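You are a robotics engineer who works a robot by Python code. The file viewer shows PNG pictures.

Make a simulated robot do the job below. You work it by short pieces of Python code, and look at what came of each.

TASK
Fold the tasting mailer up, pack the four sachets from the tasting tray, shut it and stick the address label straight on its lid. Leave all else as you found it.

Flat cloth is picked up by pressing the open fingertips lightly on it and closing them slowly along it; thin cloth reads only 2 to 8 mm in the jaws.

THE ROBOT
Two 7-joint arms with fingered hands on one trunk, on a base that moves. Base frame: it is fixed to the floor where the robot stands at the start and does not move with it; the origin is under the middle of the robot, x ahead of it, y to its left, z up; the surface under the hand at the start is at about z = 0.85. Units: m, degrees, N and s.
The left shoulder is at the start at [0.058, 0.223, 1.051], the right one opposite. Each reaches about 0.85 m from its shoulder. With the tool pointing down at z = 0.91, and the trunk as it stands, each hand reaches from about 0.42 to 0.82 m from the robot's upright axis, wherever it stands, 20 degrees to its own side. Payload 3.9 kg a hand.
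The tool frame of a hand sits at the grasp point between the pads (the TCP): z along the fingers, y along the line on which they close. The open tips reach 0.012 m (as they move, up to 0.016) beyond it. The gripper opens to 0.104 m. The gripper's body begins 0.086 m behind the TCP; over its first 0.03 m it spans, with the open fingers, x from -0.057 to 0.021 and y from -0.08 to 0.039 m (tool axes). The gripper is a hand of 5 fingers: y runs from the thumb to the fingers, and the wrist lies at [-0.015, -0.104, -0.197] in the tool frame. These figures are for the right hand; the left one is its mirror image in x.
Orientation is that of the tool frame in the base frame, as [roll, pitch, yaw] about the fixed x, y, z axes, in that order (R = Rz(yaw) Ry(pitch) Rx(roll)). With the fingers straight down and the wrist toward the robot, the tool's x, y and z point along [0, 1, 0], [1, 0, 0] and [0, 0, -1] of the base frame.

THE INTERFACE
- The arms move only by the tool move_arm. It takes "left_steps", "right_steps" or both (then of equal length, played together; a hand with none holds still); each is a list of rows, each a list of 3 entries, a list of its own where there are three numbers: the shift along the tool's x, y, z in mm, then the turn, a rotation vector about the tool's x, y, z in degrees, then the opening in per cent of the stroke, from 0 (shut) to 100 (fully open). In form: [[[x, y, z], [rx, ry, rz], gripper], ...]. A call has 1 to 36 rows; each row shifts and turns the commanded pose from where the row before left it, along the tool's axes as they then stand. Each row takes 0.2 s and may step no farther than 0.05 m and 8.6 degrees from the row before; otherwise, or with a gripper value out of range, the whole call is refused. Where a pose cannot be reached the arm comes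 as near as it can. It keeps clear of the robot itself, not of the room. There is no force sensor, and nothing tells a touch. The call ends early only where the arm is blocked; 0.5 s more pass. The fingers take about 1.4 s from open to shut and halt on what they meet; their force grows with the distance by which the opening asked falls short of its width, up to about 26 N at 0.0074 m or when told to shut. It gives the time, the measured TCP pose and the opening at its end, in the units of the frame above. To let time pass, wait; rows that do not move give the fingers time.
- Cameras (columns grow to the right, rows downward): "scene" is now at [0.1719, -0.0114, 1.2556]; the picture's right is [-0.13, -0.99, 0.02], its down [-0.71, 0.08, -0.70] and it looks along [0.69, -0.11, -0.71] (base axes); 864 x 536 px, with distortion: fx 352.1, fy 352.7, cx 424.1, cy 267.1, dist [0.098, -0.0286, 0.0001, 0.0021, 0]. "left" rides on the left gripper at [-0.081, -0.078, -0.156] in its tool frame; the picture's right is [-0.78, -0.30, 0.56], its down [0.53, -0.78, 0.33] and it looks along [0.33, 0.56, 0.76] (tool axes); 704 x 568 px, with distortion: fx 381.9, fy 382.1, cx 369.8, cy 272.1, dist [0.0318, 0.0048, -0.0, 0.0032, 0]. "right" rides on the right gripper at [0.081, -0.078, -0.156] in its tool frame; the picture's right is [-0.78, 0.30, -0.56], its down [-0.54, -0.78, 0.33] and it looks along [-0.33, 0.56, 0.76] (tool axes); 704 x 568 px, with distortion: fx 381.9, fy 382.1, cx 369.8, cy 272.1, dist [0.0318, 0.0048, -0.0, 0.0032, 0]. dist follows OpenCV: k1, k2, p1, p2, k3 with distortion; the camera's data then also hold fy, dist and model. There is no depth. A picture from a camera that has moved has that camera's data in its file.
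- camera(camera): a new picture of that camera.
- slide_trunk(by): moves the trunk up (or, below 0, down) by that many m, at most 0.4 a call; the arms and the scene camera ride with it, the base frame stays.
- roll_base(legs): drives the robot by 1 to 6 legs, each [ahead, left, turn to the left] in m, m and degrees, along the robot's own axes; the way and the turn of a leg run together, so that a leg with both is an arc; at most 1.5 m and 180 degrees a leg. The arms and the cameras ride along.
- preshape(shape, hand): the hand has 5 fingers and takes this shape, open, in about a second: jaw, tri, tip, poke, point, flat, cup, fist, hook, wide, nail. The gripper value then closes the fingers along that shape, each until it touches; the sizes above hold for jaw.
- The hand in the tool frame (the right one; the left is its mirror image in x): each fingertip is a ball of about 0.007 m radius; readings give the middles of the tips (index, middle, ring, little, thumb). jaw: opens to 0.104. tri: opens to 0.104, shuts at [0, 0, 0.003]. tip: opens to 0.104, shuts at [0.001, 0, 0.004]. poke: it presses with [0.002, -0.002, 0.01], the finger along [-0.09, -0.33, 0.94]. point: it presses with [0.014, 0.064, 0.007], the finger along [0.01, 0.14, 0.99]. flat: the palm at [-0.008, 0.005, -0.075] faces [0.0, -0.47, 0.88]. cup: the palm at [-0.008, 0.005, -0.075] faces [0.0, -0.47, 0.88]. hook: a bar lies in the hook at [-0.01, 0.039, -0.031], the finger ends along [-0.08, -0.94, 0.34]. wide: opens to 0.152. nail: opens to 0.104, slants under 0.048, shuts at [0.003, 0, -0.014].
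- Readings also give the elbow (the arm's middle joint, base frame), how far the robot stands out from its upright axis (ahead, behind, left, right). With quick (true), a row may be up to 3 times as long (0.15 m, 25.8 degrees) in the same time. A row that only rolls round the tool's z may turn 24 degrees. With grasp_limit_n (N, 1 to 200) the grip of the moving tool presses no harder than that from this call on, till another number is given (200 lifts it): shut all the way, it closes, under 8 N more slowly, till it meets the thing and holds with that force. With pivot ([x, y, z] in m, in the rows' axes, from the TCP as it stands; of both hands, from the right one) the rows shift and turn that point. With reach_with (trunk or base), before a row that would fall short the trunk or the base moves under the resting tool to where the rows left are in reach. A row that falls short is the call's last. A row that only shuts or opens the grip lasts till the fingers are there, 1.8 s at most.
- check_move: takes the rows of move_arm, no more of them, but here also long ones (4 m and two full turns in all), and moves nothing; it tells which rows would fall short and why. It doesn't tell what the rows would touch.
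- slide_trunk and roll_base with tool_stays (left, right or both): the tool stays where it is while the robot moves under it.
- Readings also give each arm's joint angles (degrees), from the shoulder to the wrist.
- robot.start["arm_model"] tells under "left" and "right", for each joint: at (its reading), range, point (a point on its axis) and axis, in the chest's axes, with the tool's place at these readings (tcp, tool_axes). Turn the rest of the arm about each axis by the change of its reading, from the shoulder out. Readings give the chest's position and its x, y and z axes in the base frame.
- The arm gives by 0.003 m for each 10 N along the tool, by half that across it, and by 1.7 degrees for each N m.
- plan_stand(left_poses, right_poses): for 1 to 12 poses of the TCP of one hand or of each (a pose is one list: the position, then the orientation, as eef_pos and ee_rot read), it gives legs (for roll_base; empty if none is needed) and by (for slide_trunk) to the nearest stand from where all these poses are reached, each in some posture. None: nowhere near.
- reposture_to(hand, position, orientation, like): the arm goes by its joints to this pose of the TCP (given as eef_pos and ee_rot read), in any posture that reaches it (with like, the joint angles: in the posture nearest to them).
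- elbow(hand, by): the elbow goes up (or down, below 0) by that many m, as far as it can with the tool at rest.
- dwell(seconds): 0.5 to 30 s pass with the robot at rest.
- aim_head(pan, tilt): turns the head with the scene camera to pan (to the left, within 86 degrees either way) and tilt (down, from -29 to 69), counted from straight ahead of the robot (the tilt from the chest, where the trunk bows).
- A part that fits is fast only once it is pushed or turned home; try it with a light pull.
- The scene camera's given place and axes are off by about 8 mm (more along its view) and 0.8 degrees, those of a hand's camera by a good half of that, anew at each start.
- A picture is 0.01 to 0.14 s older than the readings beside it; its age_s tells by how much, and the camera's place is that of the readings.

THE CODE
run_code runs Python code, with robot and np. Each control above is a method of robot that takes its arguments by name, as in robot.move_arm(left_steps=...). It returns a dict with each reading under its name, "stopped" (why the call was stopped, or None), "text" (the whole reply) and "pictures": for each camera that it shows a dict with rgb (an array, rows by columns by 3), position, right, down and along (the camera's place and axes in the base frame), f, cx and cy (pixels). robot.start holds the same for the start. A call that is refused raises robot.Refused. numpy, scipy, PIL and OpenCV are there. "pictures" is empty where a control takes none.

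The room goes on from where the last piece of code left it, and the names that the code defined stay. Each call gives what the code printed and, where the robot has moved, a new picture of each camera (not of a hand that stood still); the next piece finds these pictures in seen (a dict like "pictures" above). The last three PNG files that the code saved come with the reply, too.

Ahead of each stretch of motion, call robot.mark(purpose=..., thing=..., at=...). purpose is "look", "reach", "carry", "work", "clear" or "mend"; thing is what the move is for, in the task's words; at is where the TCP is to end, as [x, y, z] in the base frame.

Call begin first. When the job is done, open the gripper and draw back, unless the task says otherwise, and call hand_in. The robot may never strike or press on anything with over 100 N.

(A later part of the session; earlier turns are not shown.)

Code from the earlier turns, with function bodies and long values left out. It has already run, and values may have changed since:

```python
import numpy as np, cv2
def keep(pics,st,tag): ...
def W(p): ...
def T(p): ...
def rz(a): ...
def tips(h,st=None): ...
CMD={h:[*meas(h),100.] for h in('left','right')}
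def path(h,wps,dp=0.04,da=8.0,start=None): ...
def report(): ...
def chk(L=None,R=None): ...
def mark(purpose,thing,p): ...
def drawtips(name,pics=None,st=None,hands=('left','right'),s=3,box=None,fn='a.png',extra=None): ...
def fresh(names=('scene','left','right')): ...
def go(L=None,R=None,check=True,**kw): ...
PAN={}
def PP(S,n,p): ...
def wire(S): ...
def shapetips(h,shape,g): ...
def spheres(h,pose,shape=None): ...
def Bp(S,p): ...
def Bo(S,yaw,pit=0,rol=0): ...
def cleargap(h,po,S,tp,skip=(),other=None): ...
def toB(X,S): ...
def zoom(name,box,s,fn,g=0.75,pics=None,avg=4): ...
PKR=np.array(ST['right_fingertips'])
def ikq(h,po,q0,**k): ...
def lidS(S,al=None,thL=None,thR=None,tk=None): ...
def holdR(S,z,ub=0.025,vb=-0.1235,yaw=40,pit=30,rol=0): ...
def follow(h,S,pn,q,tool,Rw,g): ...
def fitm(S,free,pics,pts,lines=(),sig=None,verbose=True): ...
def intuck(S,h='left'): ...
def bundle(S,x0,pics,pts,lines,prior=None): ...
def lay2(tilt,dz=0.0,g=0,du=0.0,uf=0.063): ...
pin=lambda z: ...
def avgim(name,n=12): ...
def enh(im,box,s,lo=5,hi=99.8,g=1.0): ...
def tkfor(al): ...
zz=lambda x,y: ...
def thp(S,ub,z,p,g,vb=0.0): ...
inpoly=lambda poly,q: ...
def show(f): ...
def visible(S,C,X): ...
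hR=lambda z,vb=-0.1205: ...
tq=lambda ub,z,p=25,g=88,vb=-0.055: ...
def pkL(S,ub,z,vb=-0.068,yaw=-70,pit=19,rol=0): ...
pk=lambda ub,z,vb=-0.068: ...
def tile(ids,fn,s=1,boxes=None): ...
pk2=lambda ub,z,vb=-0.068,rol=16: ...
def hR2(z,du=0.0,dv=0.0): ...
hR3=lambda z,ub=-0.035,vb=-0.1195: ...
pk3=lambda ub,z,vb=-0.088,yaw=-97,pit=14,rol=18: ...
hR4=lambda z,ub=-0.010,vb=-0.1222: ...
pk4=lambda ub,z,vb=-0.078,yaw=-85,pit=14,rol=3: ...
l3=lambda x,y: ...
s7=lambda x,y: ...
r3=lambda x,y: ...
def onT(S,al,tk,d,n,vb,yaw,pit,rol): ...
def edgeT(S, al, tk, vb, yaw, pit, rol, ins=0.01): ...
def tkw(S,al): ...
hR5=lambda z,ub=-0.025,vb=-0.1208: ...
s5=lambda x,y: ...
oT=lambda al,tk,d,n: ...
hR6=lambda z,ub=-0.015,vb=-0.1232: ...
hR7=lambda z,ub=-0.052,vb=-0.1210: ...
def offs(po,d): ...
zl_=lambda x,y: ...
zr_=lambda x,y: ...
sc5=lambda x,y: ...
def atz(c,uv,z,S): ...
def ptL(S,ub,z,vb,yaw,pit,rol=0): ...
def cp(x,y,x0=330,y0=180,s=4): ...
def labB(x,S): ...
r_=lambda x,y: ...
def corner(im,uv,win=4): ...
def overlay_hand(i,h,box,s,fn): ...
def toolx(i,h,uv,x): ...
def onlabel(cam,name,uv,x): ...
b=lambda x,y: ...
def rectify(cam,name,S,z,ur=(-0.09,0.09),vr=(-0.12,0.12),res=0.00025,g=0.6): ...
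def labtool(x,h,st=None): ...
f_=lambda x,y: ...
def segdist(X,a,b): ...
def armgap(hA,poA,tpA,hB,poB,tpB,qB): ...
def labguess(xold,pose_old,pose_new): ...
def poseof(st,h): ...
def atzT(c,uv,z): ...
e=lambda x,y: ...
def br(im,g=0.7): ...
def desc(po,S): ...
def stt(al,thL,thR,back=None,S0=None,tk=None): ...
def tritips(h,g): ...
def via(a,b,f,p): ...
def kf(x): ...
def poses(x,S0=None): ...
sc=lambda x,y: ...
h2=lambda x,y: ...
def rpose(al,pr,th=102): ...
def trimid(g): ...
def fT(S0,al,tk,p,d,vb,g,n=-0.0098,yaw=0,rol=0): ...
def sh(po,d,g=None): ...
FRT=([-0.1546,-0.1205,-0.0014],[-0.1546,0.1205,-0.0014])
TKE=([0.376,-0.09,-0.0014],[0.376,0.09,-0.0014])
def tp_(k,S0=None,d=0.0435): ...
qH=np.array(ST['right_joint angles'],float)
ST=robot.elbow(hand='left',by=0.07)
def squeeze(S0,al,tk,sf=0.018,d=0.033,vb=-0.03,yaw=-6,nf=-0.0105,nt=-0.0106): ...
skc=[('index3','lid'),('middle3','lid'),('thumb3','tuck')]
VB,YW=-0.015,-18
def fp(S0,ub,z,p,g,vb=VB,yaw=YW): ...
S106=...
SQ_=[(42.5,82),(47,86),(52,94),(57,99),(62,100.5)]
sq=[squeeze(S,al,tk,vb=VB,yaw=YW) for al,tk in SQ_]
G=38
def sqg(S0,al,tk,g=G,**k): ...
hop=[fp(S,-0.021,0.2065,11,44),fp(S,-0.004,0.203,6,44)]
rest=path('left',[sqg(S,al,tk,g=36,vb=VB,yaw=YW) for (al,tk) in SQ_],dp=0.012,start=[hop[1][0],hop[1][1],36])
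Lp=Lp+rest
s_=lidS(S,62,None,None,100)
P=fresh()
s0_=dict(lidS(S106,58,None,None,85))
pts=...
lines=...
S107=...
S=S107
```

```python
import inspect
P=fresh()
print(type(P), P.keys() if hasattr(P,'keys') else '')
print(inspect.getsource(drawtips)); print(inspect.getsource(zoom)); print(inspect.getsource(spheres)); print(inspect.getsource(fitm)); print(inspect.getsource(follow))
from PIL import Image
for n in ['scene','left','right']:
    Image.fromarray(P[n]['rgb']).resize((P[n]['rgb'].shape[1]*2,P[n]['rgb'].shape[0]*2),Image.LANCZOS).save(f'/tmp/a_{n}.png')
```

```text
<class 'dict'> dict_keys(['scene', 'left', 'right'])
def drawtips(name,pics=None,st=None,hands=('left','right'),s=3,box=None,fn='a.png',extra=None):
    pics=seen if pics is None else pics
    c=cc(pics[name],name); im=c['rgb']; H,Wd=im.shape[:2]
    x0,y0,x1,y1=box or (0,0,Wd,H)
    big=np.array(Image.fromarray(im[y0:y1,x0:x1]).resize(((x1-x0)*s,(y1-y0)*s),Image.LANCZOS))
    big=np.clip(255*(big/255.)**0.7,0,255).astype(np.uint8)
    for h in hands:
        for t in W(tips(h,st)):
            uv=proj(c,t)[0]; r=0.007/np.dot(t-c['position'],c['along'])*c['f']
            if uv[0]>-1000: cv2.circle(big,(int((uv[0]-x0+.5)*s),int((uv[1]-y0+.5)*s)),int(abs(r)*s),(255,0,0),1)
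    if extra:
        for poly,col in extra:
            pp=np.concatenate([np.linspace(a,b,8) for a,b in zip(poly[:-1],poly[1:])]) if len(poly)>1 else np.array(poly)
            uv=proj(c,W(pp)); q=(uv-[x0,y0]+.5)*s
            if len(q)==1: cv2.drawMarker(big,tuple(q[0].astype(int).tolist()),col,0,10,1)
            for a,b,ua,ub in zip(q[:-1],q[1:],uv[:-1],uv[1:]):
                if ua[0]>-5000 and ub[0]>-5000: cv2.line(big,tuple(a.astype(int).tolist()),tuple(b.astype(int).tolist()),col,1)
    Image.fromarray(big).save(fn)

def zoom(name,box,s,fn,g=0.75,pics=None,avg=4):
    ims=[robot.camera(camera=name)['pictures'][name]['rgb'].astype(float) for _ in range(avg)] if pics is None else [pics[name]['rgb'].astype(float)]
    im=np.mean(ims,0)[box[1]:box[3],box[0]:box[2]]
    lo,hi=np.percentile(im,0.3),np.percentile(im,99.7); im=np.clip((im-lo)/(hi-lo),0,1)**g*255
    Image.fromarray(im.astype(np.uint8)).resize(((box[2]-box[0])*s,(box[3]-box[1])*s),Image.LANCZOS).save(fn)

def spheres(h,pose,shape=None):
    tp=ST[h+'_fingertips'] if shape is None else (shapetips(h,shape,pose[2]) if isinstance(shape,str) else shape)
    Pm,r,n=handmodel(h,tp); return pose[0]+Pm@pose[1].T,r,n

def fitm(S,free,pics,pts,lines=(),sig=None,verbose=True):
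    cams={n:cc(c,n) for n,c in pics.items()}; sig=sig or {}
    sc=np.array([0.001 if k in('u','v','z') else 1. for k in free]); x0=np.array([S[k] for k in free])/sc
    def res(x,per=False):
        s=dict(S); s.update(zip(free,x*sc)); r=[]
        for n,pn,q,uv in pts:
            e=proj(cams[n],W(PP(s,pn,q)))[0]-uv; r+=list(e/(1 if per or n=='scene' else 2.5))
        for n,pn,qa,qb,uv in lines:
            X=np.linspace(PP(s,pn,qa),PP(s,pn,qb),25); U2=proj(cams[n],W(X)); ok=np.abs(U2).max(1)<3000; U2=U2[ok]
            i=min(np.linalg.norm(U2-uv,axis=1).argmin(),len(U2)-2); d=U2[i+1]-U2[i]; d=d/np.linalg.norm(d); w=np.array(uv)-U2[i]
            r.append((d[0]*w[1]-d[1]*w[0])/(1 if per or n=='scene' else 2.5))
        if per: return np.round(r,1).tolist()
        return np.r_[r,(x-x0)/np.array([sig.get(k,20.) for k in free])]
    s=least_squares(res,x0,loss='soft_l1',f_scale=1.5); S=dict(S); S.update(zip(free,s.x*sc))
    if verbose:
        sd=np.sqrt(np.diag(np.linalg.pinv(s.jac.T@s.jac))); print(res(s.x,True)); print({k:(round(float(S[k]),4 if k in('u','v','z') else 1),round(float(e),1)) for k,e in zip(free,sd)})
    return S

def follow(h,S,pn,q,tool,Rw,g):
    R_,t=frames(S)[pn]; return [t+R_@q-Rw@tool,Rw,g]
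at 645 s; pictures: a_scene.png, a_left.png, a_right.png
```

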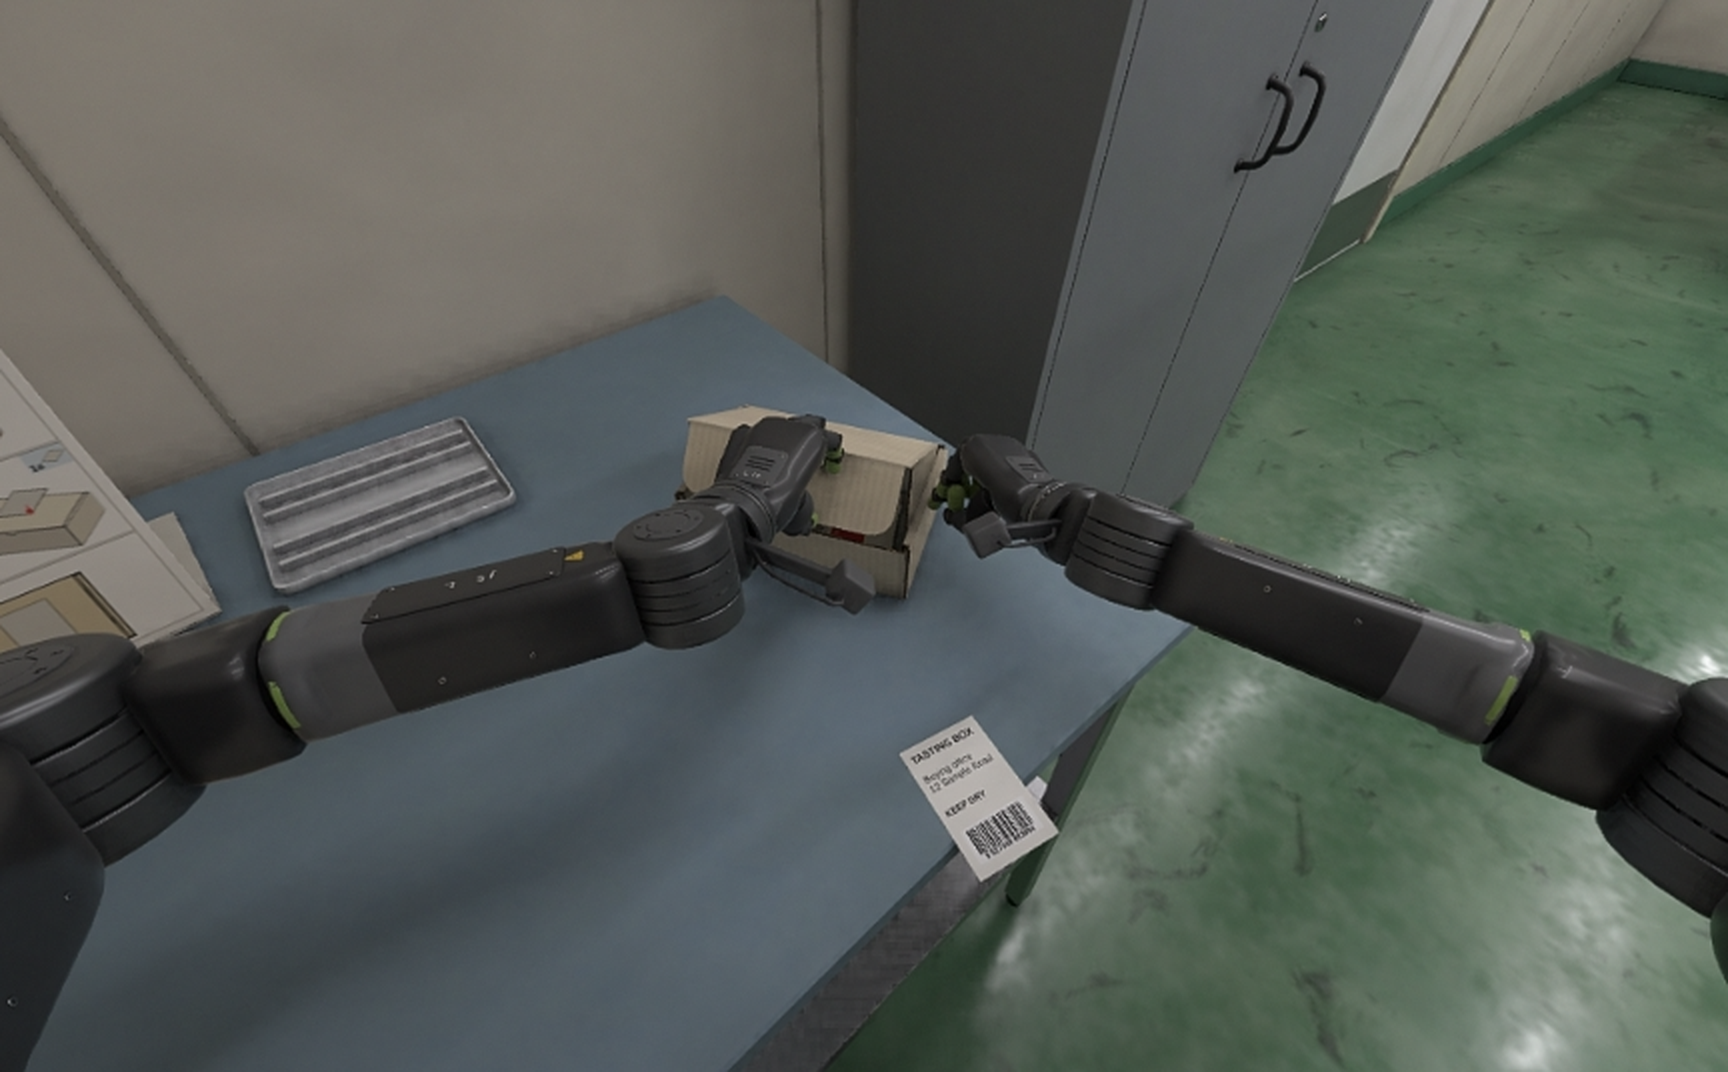

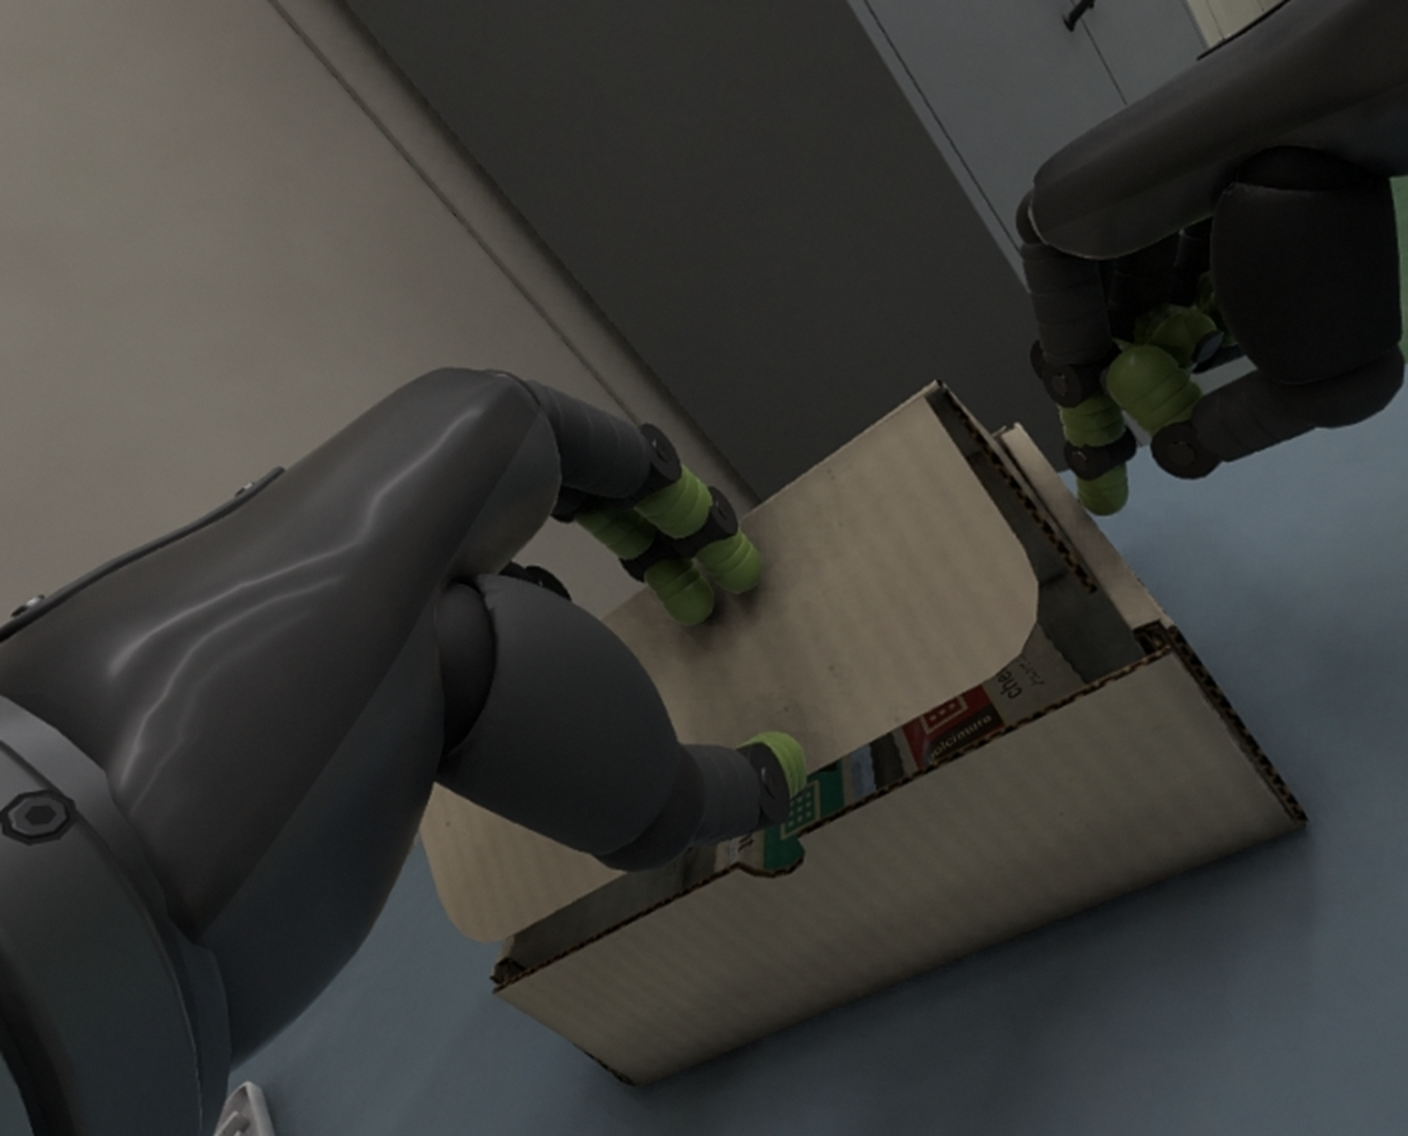

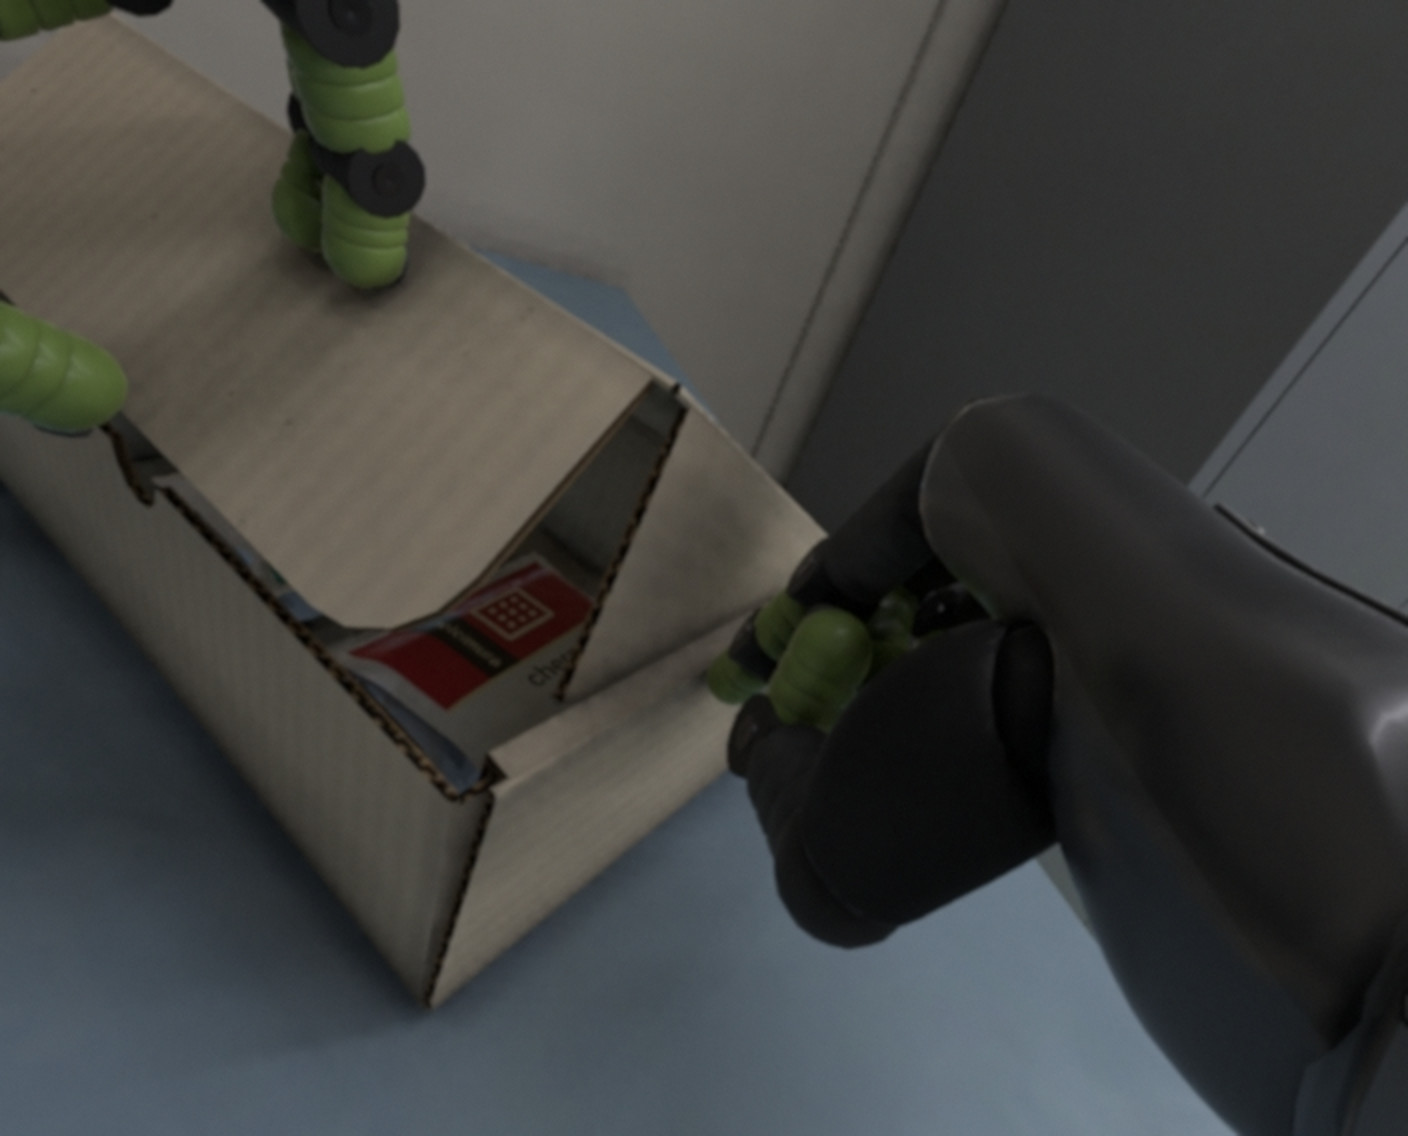

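```python
S=S107; Rb=rz(S['yaw'])
print('PKR',np.round(PKR,4))
print({k:np.round(toB(W(PP(S,'back',q)),S),4).tolist() for k,q in {'a':[0.0775,0,0],'b':[0.155,0,0],'c':[0.155,0,-0.0028],'d':[0.135,0,-0.0028]}.items()})
print(PAN['back']['poly'],PAN['lid']['poly'],PAN['tuck']['poly'],PAN['dustR']['poly'])
qR=ST['right_joints'] if 'right_joints' in ST else None
print([k for k in ST.keys()])
```

```text
PKR [[ 0.0028 -0.0001  0.0027]
 [-0.0093 -0.0033 -0.0463]
 [-0.0252 -0.0068 -0.0552]
 [-0.0362 -0.0089 -0.0616]
 [ 0.0072 -0.0042 -0.0408]]
{'a': [0.0795, 0.0, -0.0019], 'b': [0.0855, -0.0, 0.0754], 'c': [0.0883, 0.0, 0.0752], 'd': [0.0868, 0.0, 0.0552]}
[[ 0.0797 -0.1205  0.    ]
 [ 0.1545 -0.1205  0.    ]
 [ 0.1545  0.1205  0.    ]
 [ 0.0797  0.1205  0.    ]] [[ 0.1545 -0.112   0.    ]
 [ 0.309  -0.112   0.    ]
 [ 0.309   0.112   0.    ]
 [ 0.1545  0.112   0.    ]] [[ 0.309  -0.1078  0.    ]
 [ 0.359  -0.1078  0.    ]
 [ 0.371  -0.102   0.    ]
 [ 0.376  -0.09    0.    ]
 [ 0.376   0.09    0.    ]
 [ 0.371   0.102   0.    ]
 [ 0.359   0.1078  0.    ]
 [ 0.309   0.1078  0.    ]] [[ 0.157  -0.112   0.    ]
 [ 0.16   -0.126   0.    ]
 [ 0.17   -0.141   0.    ]
 [ 0.19   -0.159   0.    ]
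 [ 0.222  -0.1786  0.    ]
 [ 0.28   -0.1786  0.    ]
 [ 0.303  -0.112   0.    ]]
['stopped', 'text', 'time_s', 'left_eef_pos', 'left_ee_rot', 'left_gripper_width', 'left_shape', 'left_fingertips', 'left_joint angles', 'left_elbow', 'right_eef_pos', 'right_ee_rot', 'right_gripper_width', 'right_shape', 'right_fingertips', 'right_joint angles', 'right_elbow', "left joints allow a turn about the tool's z of", 'trunk travel left (down, up)', 'robot x, y, heading', 'stands out', 'chest position', 'chest axes', 'head pan, tilt', 'pictures']
at 645 s; pictures: none, as the robot has not moved
```

```python
qR=ST['right_joint angles']; qL=ST['left_joint angles']
print(desc(CMD['right'],S),desc(CMD['left'],S))
res=[]
Ss=[lidS(S,a,None,None,t) for a,t in((42,78),(60,100),(75,98),(91,90))]
for vb in (-0.045,-0.06,-0.075):
  for yaw in (20,35,50,65):
    for pit in (0,10,20,30):
      for rol in (-15,0,15,30):
        po=holdR(S,0.056,0.0868+0.0075,vb,yaw,pit,rol)
        q,err,el,wr,mg=ikq('right',po,qR)
        if np.max(np.abs(err))>0.002 if np.ndim(err) else err>0.002: continue
        g=min(cleargap('right',po,s,PKR,skip=[('index3','back')]) for s in Ss)
        res.append((g[0],round(float(mg),0),vb,yaw,pit,rol,g[1],np.round(q).astype(int).tolist(),np.round(toB(W(el),S),2).tolist()))
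res.sort(key=lambda r:-(min(r[0],4)+min(r[1],15)/3))
for r in res[:40]: print(r)
print(len(res))
```

```text
p [-22, -138, 77] x [-0.58, 0.75, 0.32] z [0.23, 0.52, -0.82] p [-94, -37, 136] x [-0.01, 1.0, -0.0] z [0.59, 0.0, -0.81]
(-10, 36.0, -0.075, 20, 20, 30, 'thumb2|lid', [66, 13, -67, 40, 75, -19, 17], [-0.25, -0.42, 0.23])
(-12, 39.0, -0.075, 20, 30, 30, 'thumb1|stripR', [63, 16, -71, 45, 61, -6, 30], [-0.25, -0.44, 0.21])
(-12, 30.0, -0.075, 50, 20, 0, 'thumb1|dustR', [75, 10, -82, 32, 95, -24, -22], [-0.24, -0.39, 0.27])
(-14, 30.0, -0.075, 20, 10, 15, 'thumb1|lid', [79, 7, -92, 33, 72, -30, 37], [-0.23, -0.38, 0.29])
(-16, 33.0, -0.06, 20, 20, 30, 'thumb1|dustR', [67, 10, -67, 36, 77, -18, 15], [-0.25, -0.4, 0.23])
(-16, 36.0, -0.06, 20, 30, 30, 'thumb1|lid', [65, 13, -73, 41, 62, -5, 31], [-0.25, -0.42, 0.22])
(-16, 22.0, -0.06, 50, 10, -15, 'thumb1|lid', [77, -1, -81, 24, 63, -33, -3], [-0.25, -0.33, 0.28])
(-16, 25.0, -0.06, 50, 20, 0, 'thumb1|lid', [75, 6, -82, 27, 99, -24, -26], [-0.24, -0.37, 0.27])
(-16, 24.0, -0.075, 20, 10, 0, 'thumb1|lid', [77, 1, -82, 30, 46, -42, 42], [-0.25, -0.35, 0.28])
(-16, 35.0, -0.075, 20, 20, 15, 'thumb1|dustR', [68, 12, -70, 46, 36, -30, 49], [-0.24, -0.41, 0.23])
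(-16, 25.0, -0.075, 35, 10, 0, 'thumb1|lid', [77, 3, -79, 27, 65, -36, 12], [-0.24, -0.36, 0.28])
(-18, 29.0, -0.045, 20, 20, 15, 'flange|lid', [70, 6, -72, 38, 38, -27, 49], [-0.25, -0.38, 0.25])
(-20, 33.0, -0.045, 20, 30, 30, 'camera|tuck', [65, 10, -70, 37, 71, -5, 19], [-0.25, -0.4, 0.22])
(-23, 34.0, -0.06, 35, 30, 0, 'camera|tuck', [65, 11, -70, 48, 18, -23, 48], [-0.25, -0.41, 0.22])
(-23, 32.0, -0.075, 35, 30, -15, 'flange|dustR', [64, 9, -72, 52, -1, -38, 57], [-0.25, -0.4, 0.22])
(-26, 31.0, -0.045, 35, 30, 0, 'flange|dustR', [66, 8, -71, 44, 18, -22, 48], [-0.25, -0.39, 0.23])
(-29, 16.0, -0.06, 20, 20, -15, 'flange|lid', [72, -7, -76, 28, 11, -49, 56], [-0.27, -0.31, 0.26])
(-30, 22.0, -0.045, 35, 20, -15, 'flange|tuck', [71, -1, -74, 34, 19, -38, 41], [-0.26, -0.34, 0.25])
(-30, 27.0, -0.06, 20, 20, 0, 'flange|lid', [71, 4, -76, 40, 22, -41, 57], [-0.25, -0.36, 0.25])
(-31, 32.0, -0.045, 50, 30, -15, 'flange|dustR', [68, 9, -77, 44, 17, -19, 41], [-0.25, -0.39, 0.23])
(-32, 26.0, -0.045, 20, 30, 0, 'wrist|tuck', [66, 3, -71, 44, -1, -38, 71], [-0.26, -0.37, 0.22])
(-32, 25.0, -0.075, 20, 30, -15, 'wrist|tuck', [69, 2, -80, 44, -2, -52, 72], [-0.26, -0.36, 0.23])
(-34, 21.0, -0.06, 20, 30, -15, 'wrist|tuck', [67, -2, -75, 39, -7, -50, 69], [-0.27, -0.34, 0.23])
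23
at 645 s; pictures: none, as the robot has not moved
```

```python
res=[]
for vb in (-0.095,-0.105):
 for z in (0.058,):
  for yaw in (-10,5,20,35,50):
    for pit in (10,20,30,40):
      for rol in (0,15,30,45):
        po=holdR(S,z,0.0868+0.0075,vb,yaw,pit,rol)
        q,err,el,wr,mg=ikq('right',po,qR)
        if np.max(np.abs(err))>0.002: continue
        g=min(cleargap('right',po,s,PKR,skip=[('index3','back')]) for s in Ss)
        if g[0]<-3: continue
        ag=[]
        for a,t in((52,80),(66,104),(74,99)):
            pl=sqg(S,a,t,g=35,vb=-0.06,yaw=0)
            ag.append(armgap('left',pl,tritips('left',35),'right',po,PKR,q))
        res.append((g[0],round(float(mg),0),vb,yaw,pit,rol,g[1],np.round(q).astype(int).tolist(),min(a[0] for a in ag),min(a[1] for a in ag)))
res.sort(key=lambda r:-(min(r[0],6)+min(r[1],15)/3+min(r[8][0],25)/3))
for r in res[:30]: print(r)
print(len(res))
for vb in (-0.036,-0.06,-0.075):
  for yw in (0,8):
    print(vb,yw,[ (np.round(ikq('left',sqg(S,a,t,g=35,vb=vb,yaw=yw),qL)[0]).astype(int).tolist(),round(ikq('left',sqg(S,a,t,g=35,vb=vb,yaw=yw),qL)[4])) for a,t in((52,80),(66,104),(74,99))])
print(np.round(tritips('left',35),4),trimid(35))
```

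```text
(-3, 25.0, -0.105, 35, 40, 30, 'thumb2|outR', [64, 15, -70, 27, -9, 30, 91], (118, np.str_('index1'), np.str_('camera')), (172, np.str_('camera')))
(-3, 23.0, -0.105, 50, 40, 15, 'thumb2|outR', [69, 14, -85, 25, 0, 33, 84], (107, np.str_('index2'), np.str_('palm')), (169, np.str_('camera')))
2
-0.036 0 [([78, 22, -74, 84, 42, -62, 47], 45), ([56, 29, -72, 98, -12, -46, 76], 46), ([55, 31, -77, 97, -26, -45, 89], 47)]
-0.036 8 [([81, 20, -80, 84, 38, -66, 60], 43), ([57, 26, -74, 97, -16, -58, 79], 47), ([50, 25, -72, 97, -28, -55, 83], 47)]
-0.06 0 [([79, 20, -76, 84, 41, -63, 50], 43), ([57, 27, -74, 98, -13, -49, 77], 46), ([54, 27, -77, 97, -26, -48, 87], 47)]
-0.06 8 [([82, 17, -81, 84, 38, -68, 62], 40), ([58, 22, -76, 97, -16, -61, 80], 45), ([52, 23, -75, 96, -28, -59, 85], 46)]
-0.075 0 [([80, 18, -79, 84, 41, -63, 53], 41), ([60, 25, -79, 97, -14, -52, 81], 47), ([56, 26, -80, 97, -26, -50, 89], 47)]
-0.075 8 [([81, 15, -80, 83, 37, -69, 63], 38), ([59, 21, -77, 97, -17, -63, 81], 44), ([53, 21, -76, 96, -28, -60, 85], 44)]
[[-0.0085  0.0252  0.0036]
 [ 0.009   0.0252  0.004 ]
 [ 0.025  -0.0075 -0.056 ]
 [ 0.037  -0.008  -0.062 ]
 [-0.     -0.0262  0.0026]] [0.00025  0.0252   0.003825]
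at 645 s; pictures: none, as the robot has not moved
```

```python
Ss=[lidS(S,a,None,None,t) for a,t in((55,78),(66,100),(78,98))]
res=[]
for vb in (-0.085,-0.1):
 for z in (0.064,):
  for yaw in (-10,5,20,35,50):
    for pit in (10,17,24,31):
      for rol in (0,12,24,36):
        po=holdR(S,z,0.0875+0.0075,vb,yaw,pit,rol)
        g=min(cleargap('right',po,s,PKR,skip=[('index3','back')]) for s in Ss)
        if g[0]<0: continue
        q,err,el,wr,mg=ikq('right',po,qR)
        res.append((g[0],round(float(mg),0),np.round(err,4).tolist(),vb,yaw,pit,rol,g[1],np.round(q).astype(int).tolist()))
res.sort(key=lambda r:np.max(np.abs(r[2])))
for r in res[:30]: print(r)
print(len(res))
print(T(np.array(ST['chest position'])),ST['chest axes'],ST['trunk travel left (down, up)'])
```

```text
(0, 5.0, 3.5502, -0.1, 35, 10, 24, 'thumb2|dustR', [79, 2, -97, 7, 142, -40, -32])
(1, 5.0, 13.0498, -0.1, 50, 10, 12, 'thumb2|lid', [80, 2, -92, 7, 132, -44, -44])
(0, 5.0, 19.6468, -0.1, 35, 10, 36, 'thumb2|outR', [79, 4, -129, 7, 10, 45, 140])
(0, 3.0, 24.9341, -0.1, 50, 17, 24, 'thumb2|outR', [78, 5, -101, 7, 161, -47, -56])
(2, 5.0, 33.5067, -0.1, 50, 10, 24, 'thumb2|back', [79, 4, -88, 7, 139, -50, -46])
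(0, 5.0, 45.0981, -0.1, 50, 24, 36, 'thumb2|outR', [75, 7, -103, 7, 0, 53, 115])
(0, 5.0, 48.975, -0.1, 50, 17, 36, 'thumb2|back', [77, 7, -107, 7, -4, 53, 124])
(2, 5.0, 55.0086, -0.1, 50, 10, 36, 'thumb2|back', [79, 5, -123, 7, 5, 54, 132])
8
[-0.41825147 -0.20035749  0.3576    ] [[0.4755, -0.8795, -0.0199], [0.8797, 0.4756, 0.0003], [0.0092, -0.0177, 0.9998]] [-0.324, 0.068]
at 645 s; pictures: none, as the robot has not moved
```

```python
res=[]
for vb in (-0.07,-0.085,-0.1):
 for z in (0.066,):
  for yaw in (-10,5,20,35,50,65,80):
    for pit in (-20,-10,0,10,20,30):
      for rol in (-12,0,12,24,36):
        po=holdR(S,z,0.0876+0.0075,vb,yaw,pit,rol)
        g=min(cleargap('right',po,s,PKR,skip=[('index3','back')]) for s in Ss)
        if g[0]<-2: continue
        q,err,el,wr,mg=ikq('right',po,qR)
        res.append((g[0],round(float(mg),0),round(err,1),vb,yaw,pit,rol,g[1],np.round(q).astype(int).tolist()))
res.sort(key=lambda r:(max(r[2],1),-r[0]))
for r in res[:25]: print(r)
print(len(res))
```

```text
(3, 16.0, np.float64(0.0), -0.1, -10, -20, 36, 'thumb2|lid', [76, 3, -62, 18, 69, -50, 55])
(1, 8.0, np.float64(0.0), -0.085, -10, -10, 24, 'thumb2|lid', [80, -5, -65, 10, 57, -49, 55])
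(1, 22.0, np.float64(0.0), -0.1, -10, -10, 24, 'thumb2|lid', [77, 3, -69, 24, 56, -52, 62])
(1, 17.0, np.float64(0.0), -0.1, 5, -10, 36, 'thumb2|lid', [75, 5, -61, 19, 78, -45, 31])
(0, 12.0, np.float64(0.0), -0.1, 20, 0, 24, 'thumb2|lid', [78, 2, -70, 14, 88, -42, 7])
(0, 15.0, np.float64(0.0), -0.1, 50, 20, 12, 'thumb2|stripR', [75, 7, -74, 17, 123, -38, -50])
(-1, 13.0, np.float64(0.0), -0.1, 20, 0, 12, 'thumb2|lid', [79, -1, -69, 15, 70, -45, 15])
(-1, 31.0, np.float64(0.0), -0.1, 20, 10, 36, 'thumb2|dustR', [71, 14, -73, 33, 104, -28, 2])
(-2, 27.0, np.float64(0.0), -0.07, -10, -10, 36, 'thumb2|lid', [72, 4, -59, 30, 50, -45, 68])
(-2, 31.0, np.float64(0.0), -0.085, -10, -10, 36, 'thumb2|lid', [71, 8, -63, 36, 52, -46, 70])
(-2, 7.0, np.float64(0.1), -0.085, -10, 0, 12, 'thumb2|lid', [80, -10, -71, 9, 43, -51, 61])
(-2, 15.0, np.float64(0.0), -0.085, 5, 0, 12, 'thumb2|lid', [80, -3, -77, 17, 59, -47, 44])
(-2, 35.0, np.float64(0.0), -0.1, -10, -10, 36, 'thumb2|lid', [71, 12, -65, 40, 54, -46, 71])
(-2, 22.0, np.float64(0.0), -0.1, -10, 0, 12, 'thumb2|lid', [81, -1, -88, 25, 54, -54, 70])
(-2, 25.0, np.float64(0.0), -0.1, 5, 0, 12, 'thumb2|lid', [79, 3, -77, 27, 56, -49, 48])
(-2, 29.0, np.float64(0.0), -0.1, 35, 20, 24, 'thumb2|stripR', [69, 13, -64, 31, 106, -30, -26])
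(-2, 22.0, np.float64(0.0), -0.1, 50, 10, 0, 'thumb2|lid', [78, 6, -78, 24, 93, -38, -24])
(-2, 26.0, np.float64(0.0), -0.1, 65, 10, -12, 'thumb2|lid', [79, 8, -84, 28, 98, -36, -40])
(0, 5.0, np.float64(1.9), -0.085, 5, -10, 36, 'thumb2|lid', [78, -1, -69, 7, 91, -43, 24])
(-2, 5.0, np.float64(2.3), -0.1, 50, 0, -12, 'thumb2|lid', [82, -6, -90, 7, 90, -43, -23])
(0, 5.0, np.float64(2.4), -0.1, 65, 20, 0, 'thumb2|stripR', [80, 2, -110, 7, -15, 43, 106])
(-2, 5.0, np.float64(2.4), -0.1, 20, 0, 0, 'thumb2|lid', [82, -8, -82, 7, 69, -46, 18])
(3, 5.0, np.float64(2.5), -0.085, -10, -20, 36, 'thumb2|lid', [79, -2, -71, 7, 82, -47, 50])
(2, 5.0, np.float64(3.1), -0.1, 20, 0, 36, 'thumb2|lid', [78, 3, -84, 7, 125, -41, -8])
(1, 5.0, np.float64(3.3), -0.1, 35, 10, 24, 'thumb2|lid', [78, 3, -81, 7, 125, -41, -30])
376
at 645 s; pictures: none, as the robot has not moved
```

```python
PTR=PKR.copy(); PTR[0]=[0.014,0.063,0.0]
shapes={'point':PTR,'tri100':tritips('right',100),'jaw100':shapetips('right','jaw',100)}
Ss=[lidS(S,a,None,None,t) for a,t in((45,78),(66,100),(78,98))]
def stopR(S,tp,z,ub,vb,yaw,pit,rol,g):
    R_=Bo(S,yaw,pit,rol); return [Bp(S,[ub,vb,z])-R_@tp[0],R_,g]
for nm,tp in shapes.items():
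  res=[]
  for vb in (-0.06,-0.08):
    for yaw in (20,35,50,65,80):
      for pit in (-20,-10,0,10,20):
        for rol in (-12,0,12,24):
          po=stopR(S,tp,0.056,0.0868+0.0075,vb,yaw,pit,rol,100)
          g=min(cleargap('right',po,s,tp,skip=[('index3','back')]) for s in Ss)
          if g[0]<0: continue
          q,err,el,wr,mg=ikq('right',po,qR)
          if err>0.5: continue
          res.append((g[0],round(float(mg),0),vb,yaw,pit,rol,g[1],np.round(q).astype(int).tolist()))
  res.sort(key=lambda r:-(min(r[0],5)+min(r[1],24)/4))
  print(nm,len(res))
  for r in res[:14]: print(r)
```

```text
point 2
(1, 19.0, -0.08, 35, -10, 12, 'middle1|back', [80, 4, -71, 21, 81, -59, 0])
(1, 13.0, -0.08, 50, 0, 12, 'middle1|back', [78, 5, -66, 15, 94, -55, -30])
tri100 7
(3, 34.0, -0.08, 35, 0, 24, 'index2|back', [75, 15, -76, 36, 97, -45, 0])
(1, 23.0, -0.08, 35, -10, 0, 'index2|back', [81, 2, -78, 25, 73, -59, 6])
(3, 12.0, -0.08, 35, -10, 12, 'index2|back', [81, 1, -67, 14, 79, -59, -4])
(0, 38.0, -0.08, 35, 0, 12, 'index2|back', [76, 15, -77, 44, 78, -47, 13])
(0, 44.0, -0.08, 35, 10, 24, 'index2|back', [71, 21, -77, 47, 97, -32, 0])
(1, 12.0, -0.08, 50, 0, 12, 'index2|back', [78, 4, -64, 14, 92, -55, -30])
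(0, 12.0, -0.08, 50, 20, 24, 'index2|back', [73, 10, -90, 14, -24, 47, 118])
jaw100 6
(2, 34.0, -0.08, 35, 0, 24, 'index2|back', [75, 15, -76, 36, 97, -45, 0])
(1, 23.0, -0.08, 35, -10, 0, 'index2|back', [81, 2, -77, 25, 71, -60, 6])
(3, 13.0, -0.08, 35, -10, 12, 'index2|back', [81, 1, -69, 15, 80, -59, -3])
(0, 38.0, -0.08, 35, 0, 12, 'index2|back', [75, 15, -75, 44, 76, -48, 13])
(1, 15.0, -0.08, 50, 0, 12, 'index2|back', [78, 6, -67, 17, 93, -54, -28])
(0, 16.0, -0.08, 50, 20, 24, 'index2|back', [73, 12, -89, 18, -26, 44, 119])
at 645 s; pictures: none, as the robot has not moved
```

```python
tp=shapes['tri100']; print(np.round(tp,4))
res=[]
for vb in (-0.065,-0.075,-0.085):
    for yaw in (25,32,39,46):
      for pit in (0,6,12):
        for rol in (6,14,22):
          po=stopR(S,tp,0.056,0.0868+0.0075,vb,yaw,pit,rol,100)
          g=min(cleargap('right',po,s,tp,skip=[('index3','back'),('index2','back')]) for s in Ss)
          if g[0]<2: continue
          g2=min(cleargap('right',po,s,tp,skip=[('index3','back')]) for s in Ss)
          q,err,el,wr,mg=ikq('right',po,qR)
          if err>0.5: continue
          ag=[]
          for a,t in((52,80),(66,104),(74,99)):
            pl=sqg(S,a,t,g=35,vb=-0.055,yaw=0)
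            ag.append(armgap('left',pl,tritips('left',35),'right',po,tp,q))
          res.append((g[0],g2[0],round(float(mg),0),vb,yaw,pit,rol,str(g[1]),np.round(q).astype(int).tolist(),min(a[0][0] for a in ag),min(a[1][0] for a in ag),np.round(toB(W(po[0]+po[1]@tp[4]),S),3).tolist()))
res.sort(key=lambda r:-(min(r[0],8)+min(r[2],24)/4+min(r[1],1)))
for r in res[:25]: print(r)
```

```text
[[ 0.0085  0.059   0.003 ]
 [-0.009   0.059   0.004 ]
 [-0.025  -0.0075 -0.056 ]
 [-0.037  -0.008  -0.062 ]
 [ 0.     -0.06    0.002 ]]
(3, 3, 26.0, -0.075, 39, 0, 22, 'index2|lid', [76, 11, -73, 28, 99, -49, -10], 57, 123, [0.007, -0.156, 0.054])
(3, 3, 29.0, -0.085, 39, 0, 22, 'index2|lid', [75, 14, -74, 31, 99, -49, -9], 67, 133, [0.007, -0.166, 0.054])
(2, 2, 41.0, -0.085, 32, 0, 22, 'index2|lid', [74, 18, -76, 43, 88, -44, 10], 51, 127, [-0.002, -0.155, 0.054])
(2, 2, 24.0, -0.085, 46, 0, 14, 'index2|lid', [77, 10, -72, 26, 94, -52, -18], 62, 120, [0.018, -0.176, 0.055])
(2, 2, 21.0, -0.085, 46, 6, 22, 'index2|lid', [73, 11, -65, 23, 104, -50, -29], 95, 145, [0.018, -0.176, 0.041])
(2, 2, 20.0, -0.075, 46, 0, 14, 'index2|lid', [77, 7, -68, 22, 92, -52, -20], 52, 107, [0.018, -0.166, 0.055])
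(2, 2, 17.0, -0.075, 46, 6, 22, 'index2|lid', [74, 9, -66, 19, 106, -50, -31], 85, 133, [0.018, -0.166, 0.041])
(2, 2, 14.0, -0.065, 46, 0, 14, 'index2|lid', [77, 4, -64, 16, 90, -53, -23], 42, 93, [0.018, -0.156, 0.055])
(2, 2, 9.0, -0.065, 46, 6, 22, 'index2|lid', [76, 4, -62, 11, 104, -51, -35], 76, 115, [0.018, -0.156, 0.041])
at 645 s; pictures: none, as the robot has not moved
```

```python
TPR=shapes['tri100']
R1=[Bp(S,[0.025,-0.178,0.092]),Bo(S,26,10,22),0]
def RS(ub,vb,z,yaw=36,pit=0,rol=22): return stopR(S,TPR,z,ub,vb,yaw,pit,rol,100)
pR1=path('right',[(R1[0],R1[1],0,3)])
for po in pR1: print(cleargap('right',po,S,PKR))
print('open',cleargap('right',[R1[0],R1[1],100],S,TPR), np.round(toB(W(R1[0]+TPR@R1[1].T),S),3).tolist())
wR=[RS(0.108,-0.135,0.072,32,4),RS(0.108,-0.10,0.058,35,1),RS(0.102,-0.082,0.056),RS(0.0948,-0.08,0.056)]
pR2=path('right',[(w[0],w[1],100,2) for w in wR],start=[R1[0],R1[1],100])
q=qR
for po in pR2:
    k=ikq('right',po,q); q=k[0]
    print(min(cleargap('right',po,s,TPR) for s in (S,lidS(S,43,None,None,78))),round(k[1],1),round(k[4]),np.round(q).astype(int).tolist())
for a,t in ((41,78),(45,78),(50,90),(57,102),(66,104),(74,99)):
    po,s,p_,F,Th=squeeze(S,a,t,vb=-0.055,yaw=0)
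    print(a,t,round(p_),round(po[2]),np.round(F,3),np.round(Th,3),cleargap('left',po,s,tritips('left',po[2]),skip=[('index3','lid'),('middle3','lid'),('thumb3','tuck')]),armgap('left',po,tritips('left',po[2]),'right',pR2[-1],TPR,q),round(ikq('left',po,qL)[4]))
```

```text
(15, 'index3|outR')
(29, 'index3|outR')
(44, 'index3|outR')
open (25, 'index3|stripR') [[0.073, -0.144, 0.103], [0.081, -0.158, 0.095], [0.031, -0.224, 0.133], [0.036, -0.236, 0.134], [-0.028, -0.203, 0.08]]
(13, 'index3|outR') 0.0 56 [73, 33, -79, 65, 80, -37, 24]
(17, 'index3|back') 0.0 49 [72, 26, -71, 51, 87, -43, 7]
(13, 'index3|back') 0.0 42 [71, 21, -66, 44, 86, -47, 2]
(14, 'index3|back') 0.0 33 [71, 15, -61, 35, 84, -50, -3]
(11, 'index3|back') 0.0 31 [71, 13, -56, 33, 80, -52, -4]
(8, 'index3|back') 0.0 28 [71, 11, -55, 30, 79, -52, -5]
(5, 'index3|back') 0.0 31 [70, 11, -55, 33, 78, -52, -3]
(1, 'index3|back') 0.0 33 [70, 12, -56, 35, 77, -52, -2]
41 78 1 37 [ 0.004 -0.055  0.185] [-0.05  -0.055  0.185] (13, 'index3|tuck') ((60, np.str_('palm'), np.str_('camera')), (125, np.str_('camera'))) 35
45 78 5 37 [-0.004 -0.055  0.179] [-0.057 -0.055  0.175] (13, 'index3|tuck') ((56, np.str_('palm'), np.str_('camera')), (125, np.str_('camera'))) 38
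50 90 18 36 [-0.012 -0.055  0.171] [-0.062 -0.055  0.156] (14, 'index3|tuck') ((56, np.str_('palm'), np.str_('camera')), (128, np.str_('camera'))) 45
57 102 32 34 [-0.023 -0.055  0.158] [-0.066 -0.055  0.132] (14, 'index3|tuck') ((65, np.str_('index1'), np.str_('camera')), (139, np.str_('camera'))) 47
66 104 43 33 [-0.035 -0.055  0.14 ] [-0.072 -0.055  0.107] (14, 'index3|tuck') ((78, np.str_('index1'), np.str_('camera')), (151, np.str_('index1'))) 47
74 99 47 34 [-0.043 -0.055  0.123] [-0.078 -0.055  0.086] (6, 'thumb3|front') ((92, np.str_('index1'), np.str_('camera')), (160, np.str_('index1'))) 47
at 645 s; pictures: none, as the robot has not moved
```

```python
mark('reach','mailer back wall (stop while closing)',pR2[-1][0])
ST=go(R=pR1,quiet=True)
ST=robot.preshape(shape='tri',hand='right'); CMD['right'][2]=100
pR2=path('right',[(w[0],w[1],100,2) for w in wR])
wL=[fp(S,-0.062,0.18,26,36,-0.043,0),fp(S,-0.035,0.21,12,36,-0.05,0),fp(S,-0.004,0.207,6,36,-0.055,0)]
pL=path('left',[(wL[0][0],wL[0][1],36,3),(wL[1][0],wL[1][1],36,3),(wL[2][0],wL[2][1],36,2)])
print(len(pL),len(pR2))
ST=go(L=pL,R=pR2)
print(np.round(toB(W(tips('right')),S),4),np.round(toB(W(tips('left')),S),4))
P=fresh()
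for n in ['left','right']: drawtips(n,pics=P,s=2,fn=f'/tmp/a_{n}.png',extra=wire(lidS(S,43,None,None,78)))
drawtips('scene',pics=P,s=5,box=(310,160,560,320),fn='/tmp/a_scene.png',extra=wire(lidS(S,43,None,None,78)))
```

```text
8 8
t 648.9
left tri p [ 0.0757 -0.6262  0.2093] err mm [1.  0.8 1.2] rot [ 0.   0.1 -0.2] w 0.038 elbow [ 0.05 -0.21  0.35] q [88.2, 16.0, -78.5, 74.6, 55.8, -66.7, 43.4]
   tips tool [[-9.3, 25.6, 4.0], [8.8, 26.4, 3.8], [25.9, -7.3, -54.7], [36.8, -8.4, -62.6], [0.4, -27.1, 2.9]]
   tips bench [[81.2, -653.2, 208.0], [97.0, -644.4, 208.3], [91.0, -601.7, 263.0], [99.4, -594.5, 270.7], [62.2, -603.2, 203.6]]
right tri p [ 0.0613 -0.7334  0.056 ] err mm [ 1.4 -1.5  0.4] rot [0.3 0.  0.1] w 0.1031 elbow [-0.34 -0.65  0.3 ] q [79.7, 15.8, -91.0, 36.5, 110.2, -41.4, -1.8]
   tips tool [[8.2, 55.7, 4.3], [-8.9, 59.2, 4.0], [-24.9, -7.0, -54.6], [-37.1, -7.6, -61.2], [-0.5, -58.5, 1.3]]
   tips bench [[116.2, -746.7, 54.8], [113.2, -762.7, 48.7], [38.1, -770.9, 97.3], [32.1, -783.3, 98.9], [7.5, -710.6, 54.9]]
[[ 0.094  -0.0813  0.0548]
 [ 0.1062 -0.0922  0.0487]
 [ 0.0745 -0.1608  0.0973]
 [ 0.0821 -0.1723  0.0989]
 [ 0.007  -0.156   0.0549]] [[-0.0042 -0.0632  0.208 ]
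 [-0.0035 -0.0451  0.2083]
 [-0.0432 -0.0282  0.263 ]
 [-0.0452 -0.0174  0.2707]
 [-0.0568 -0.0537  0.2036]]
at 649 s; pictures: scene, right, left, a_left.png, a_right.png, a_scene.png
```

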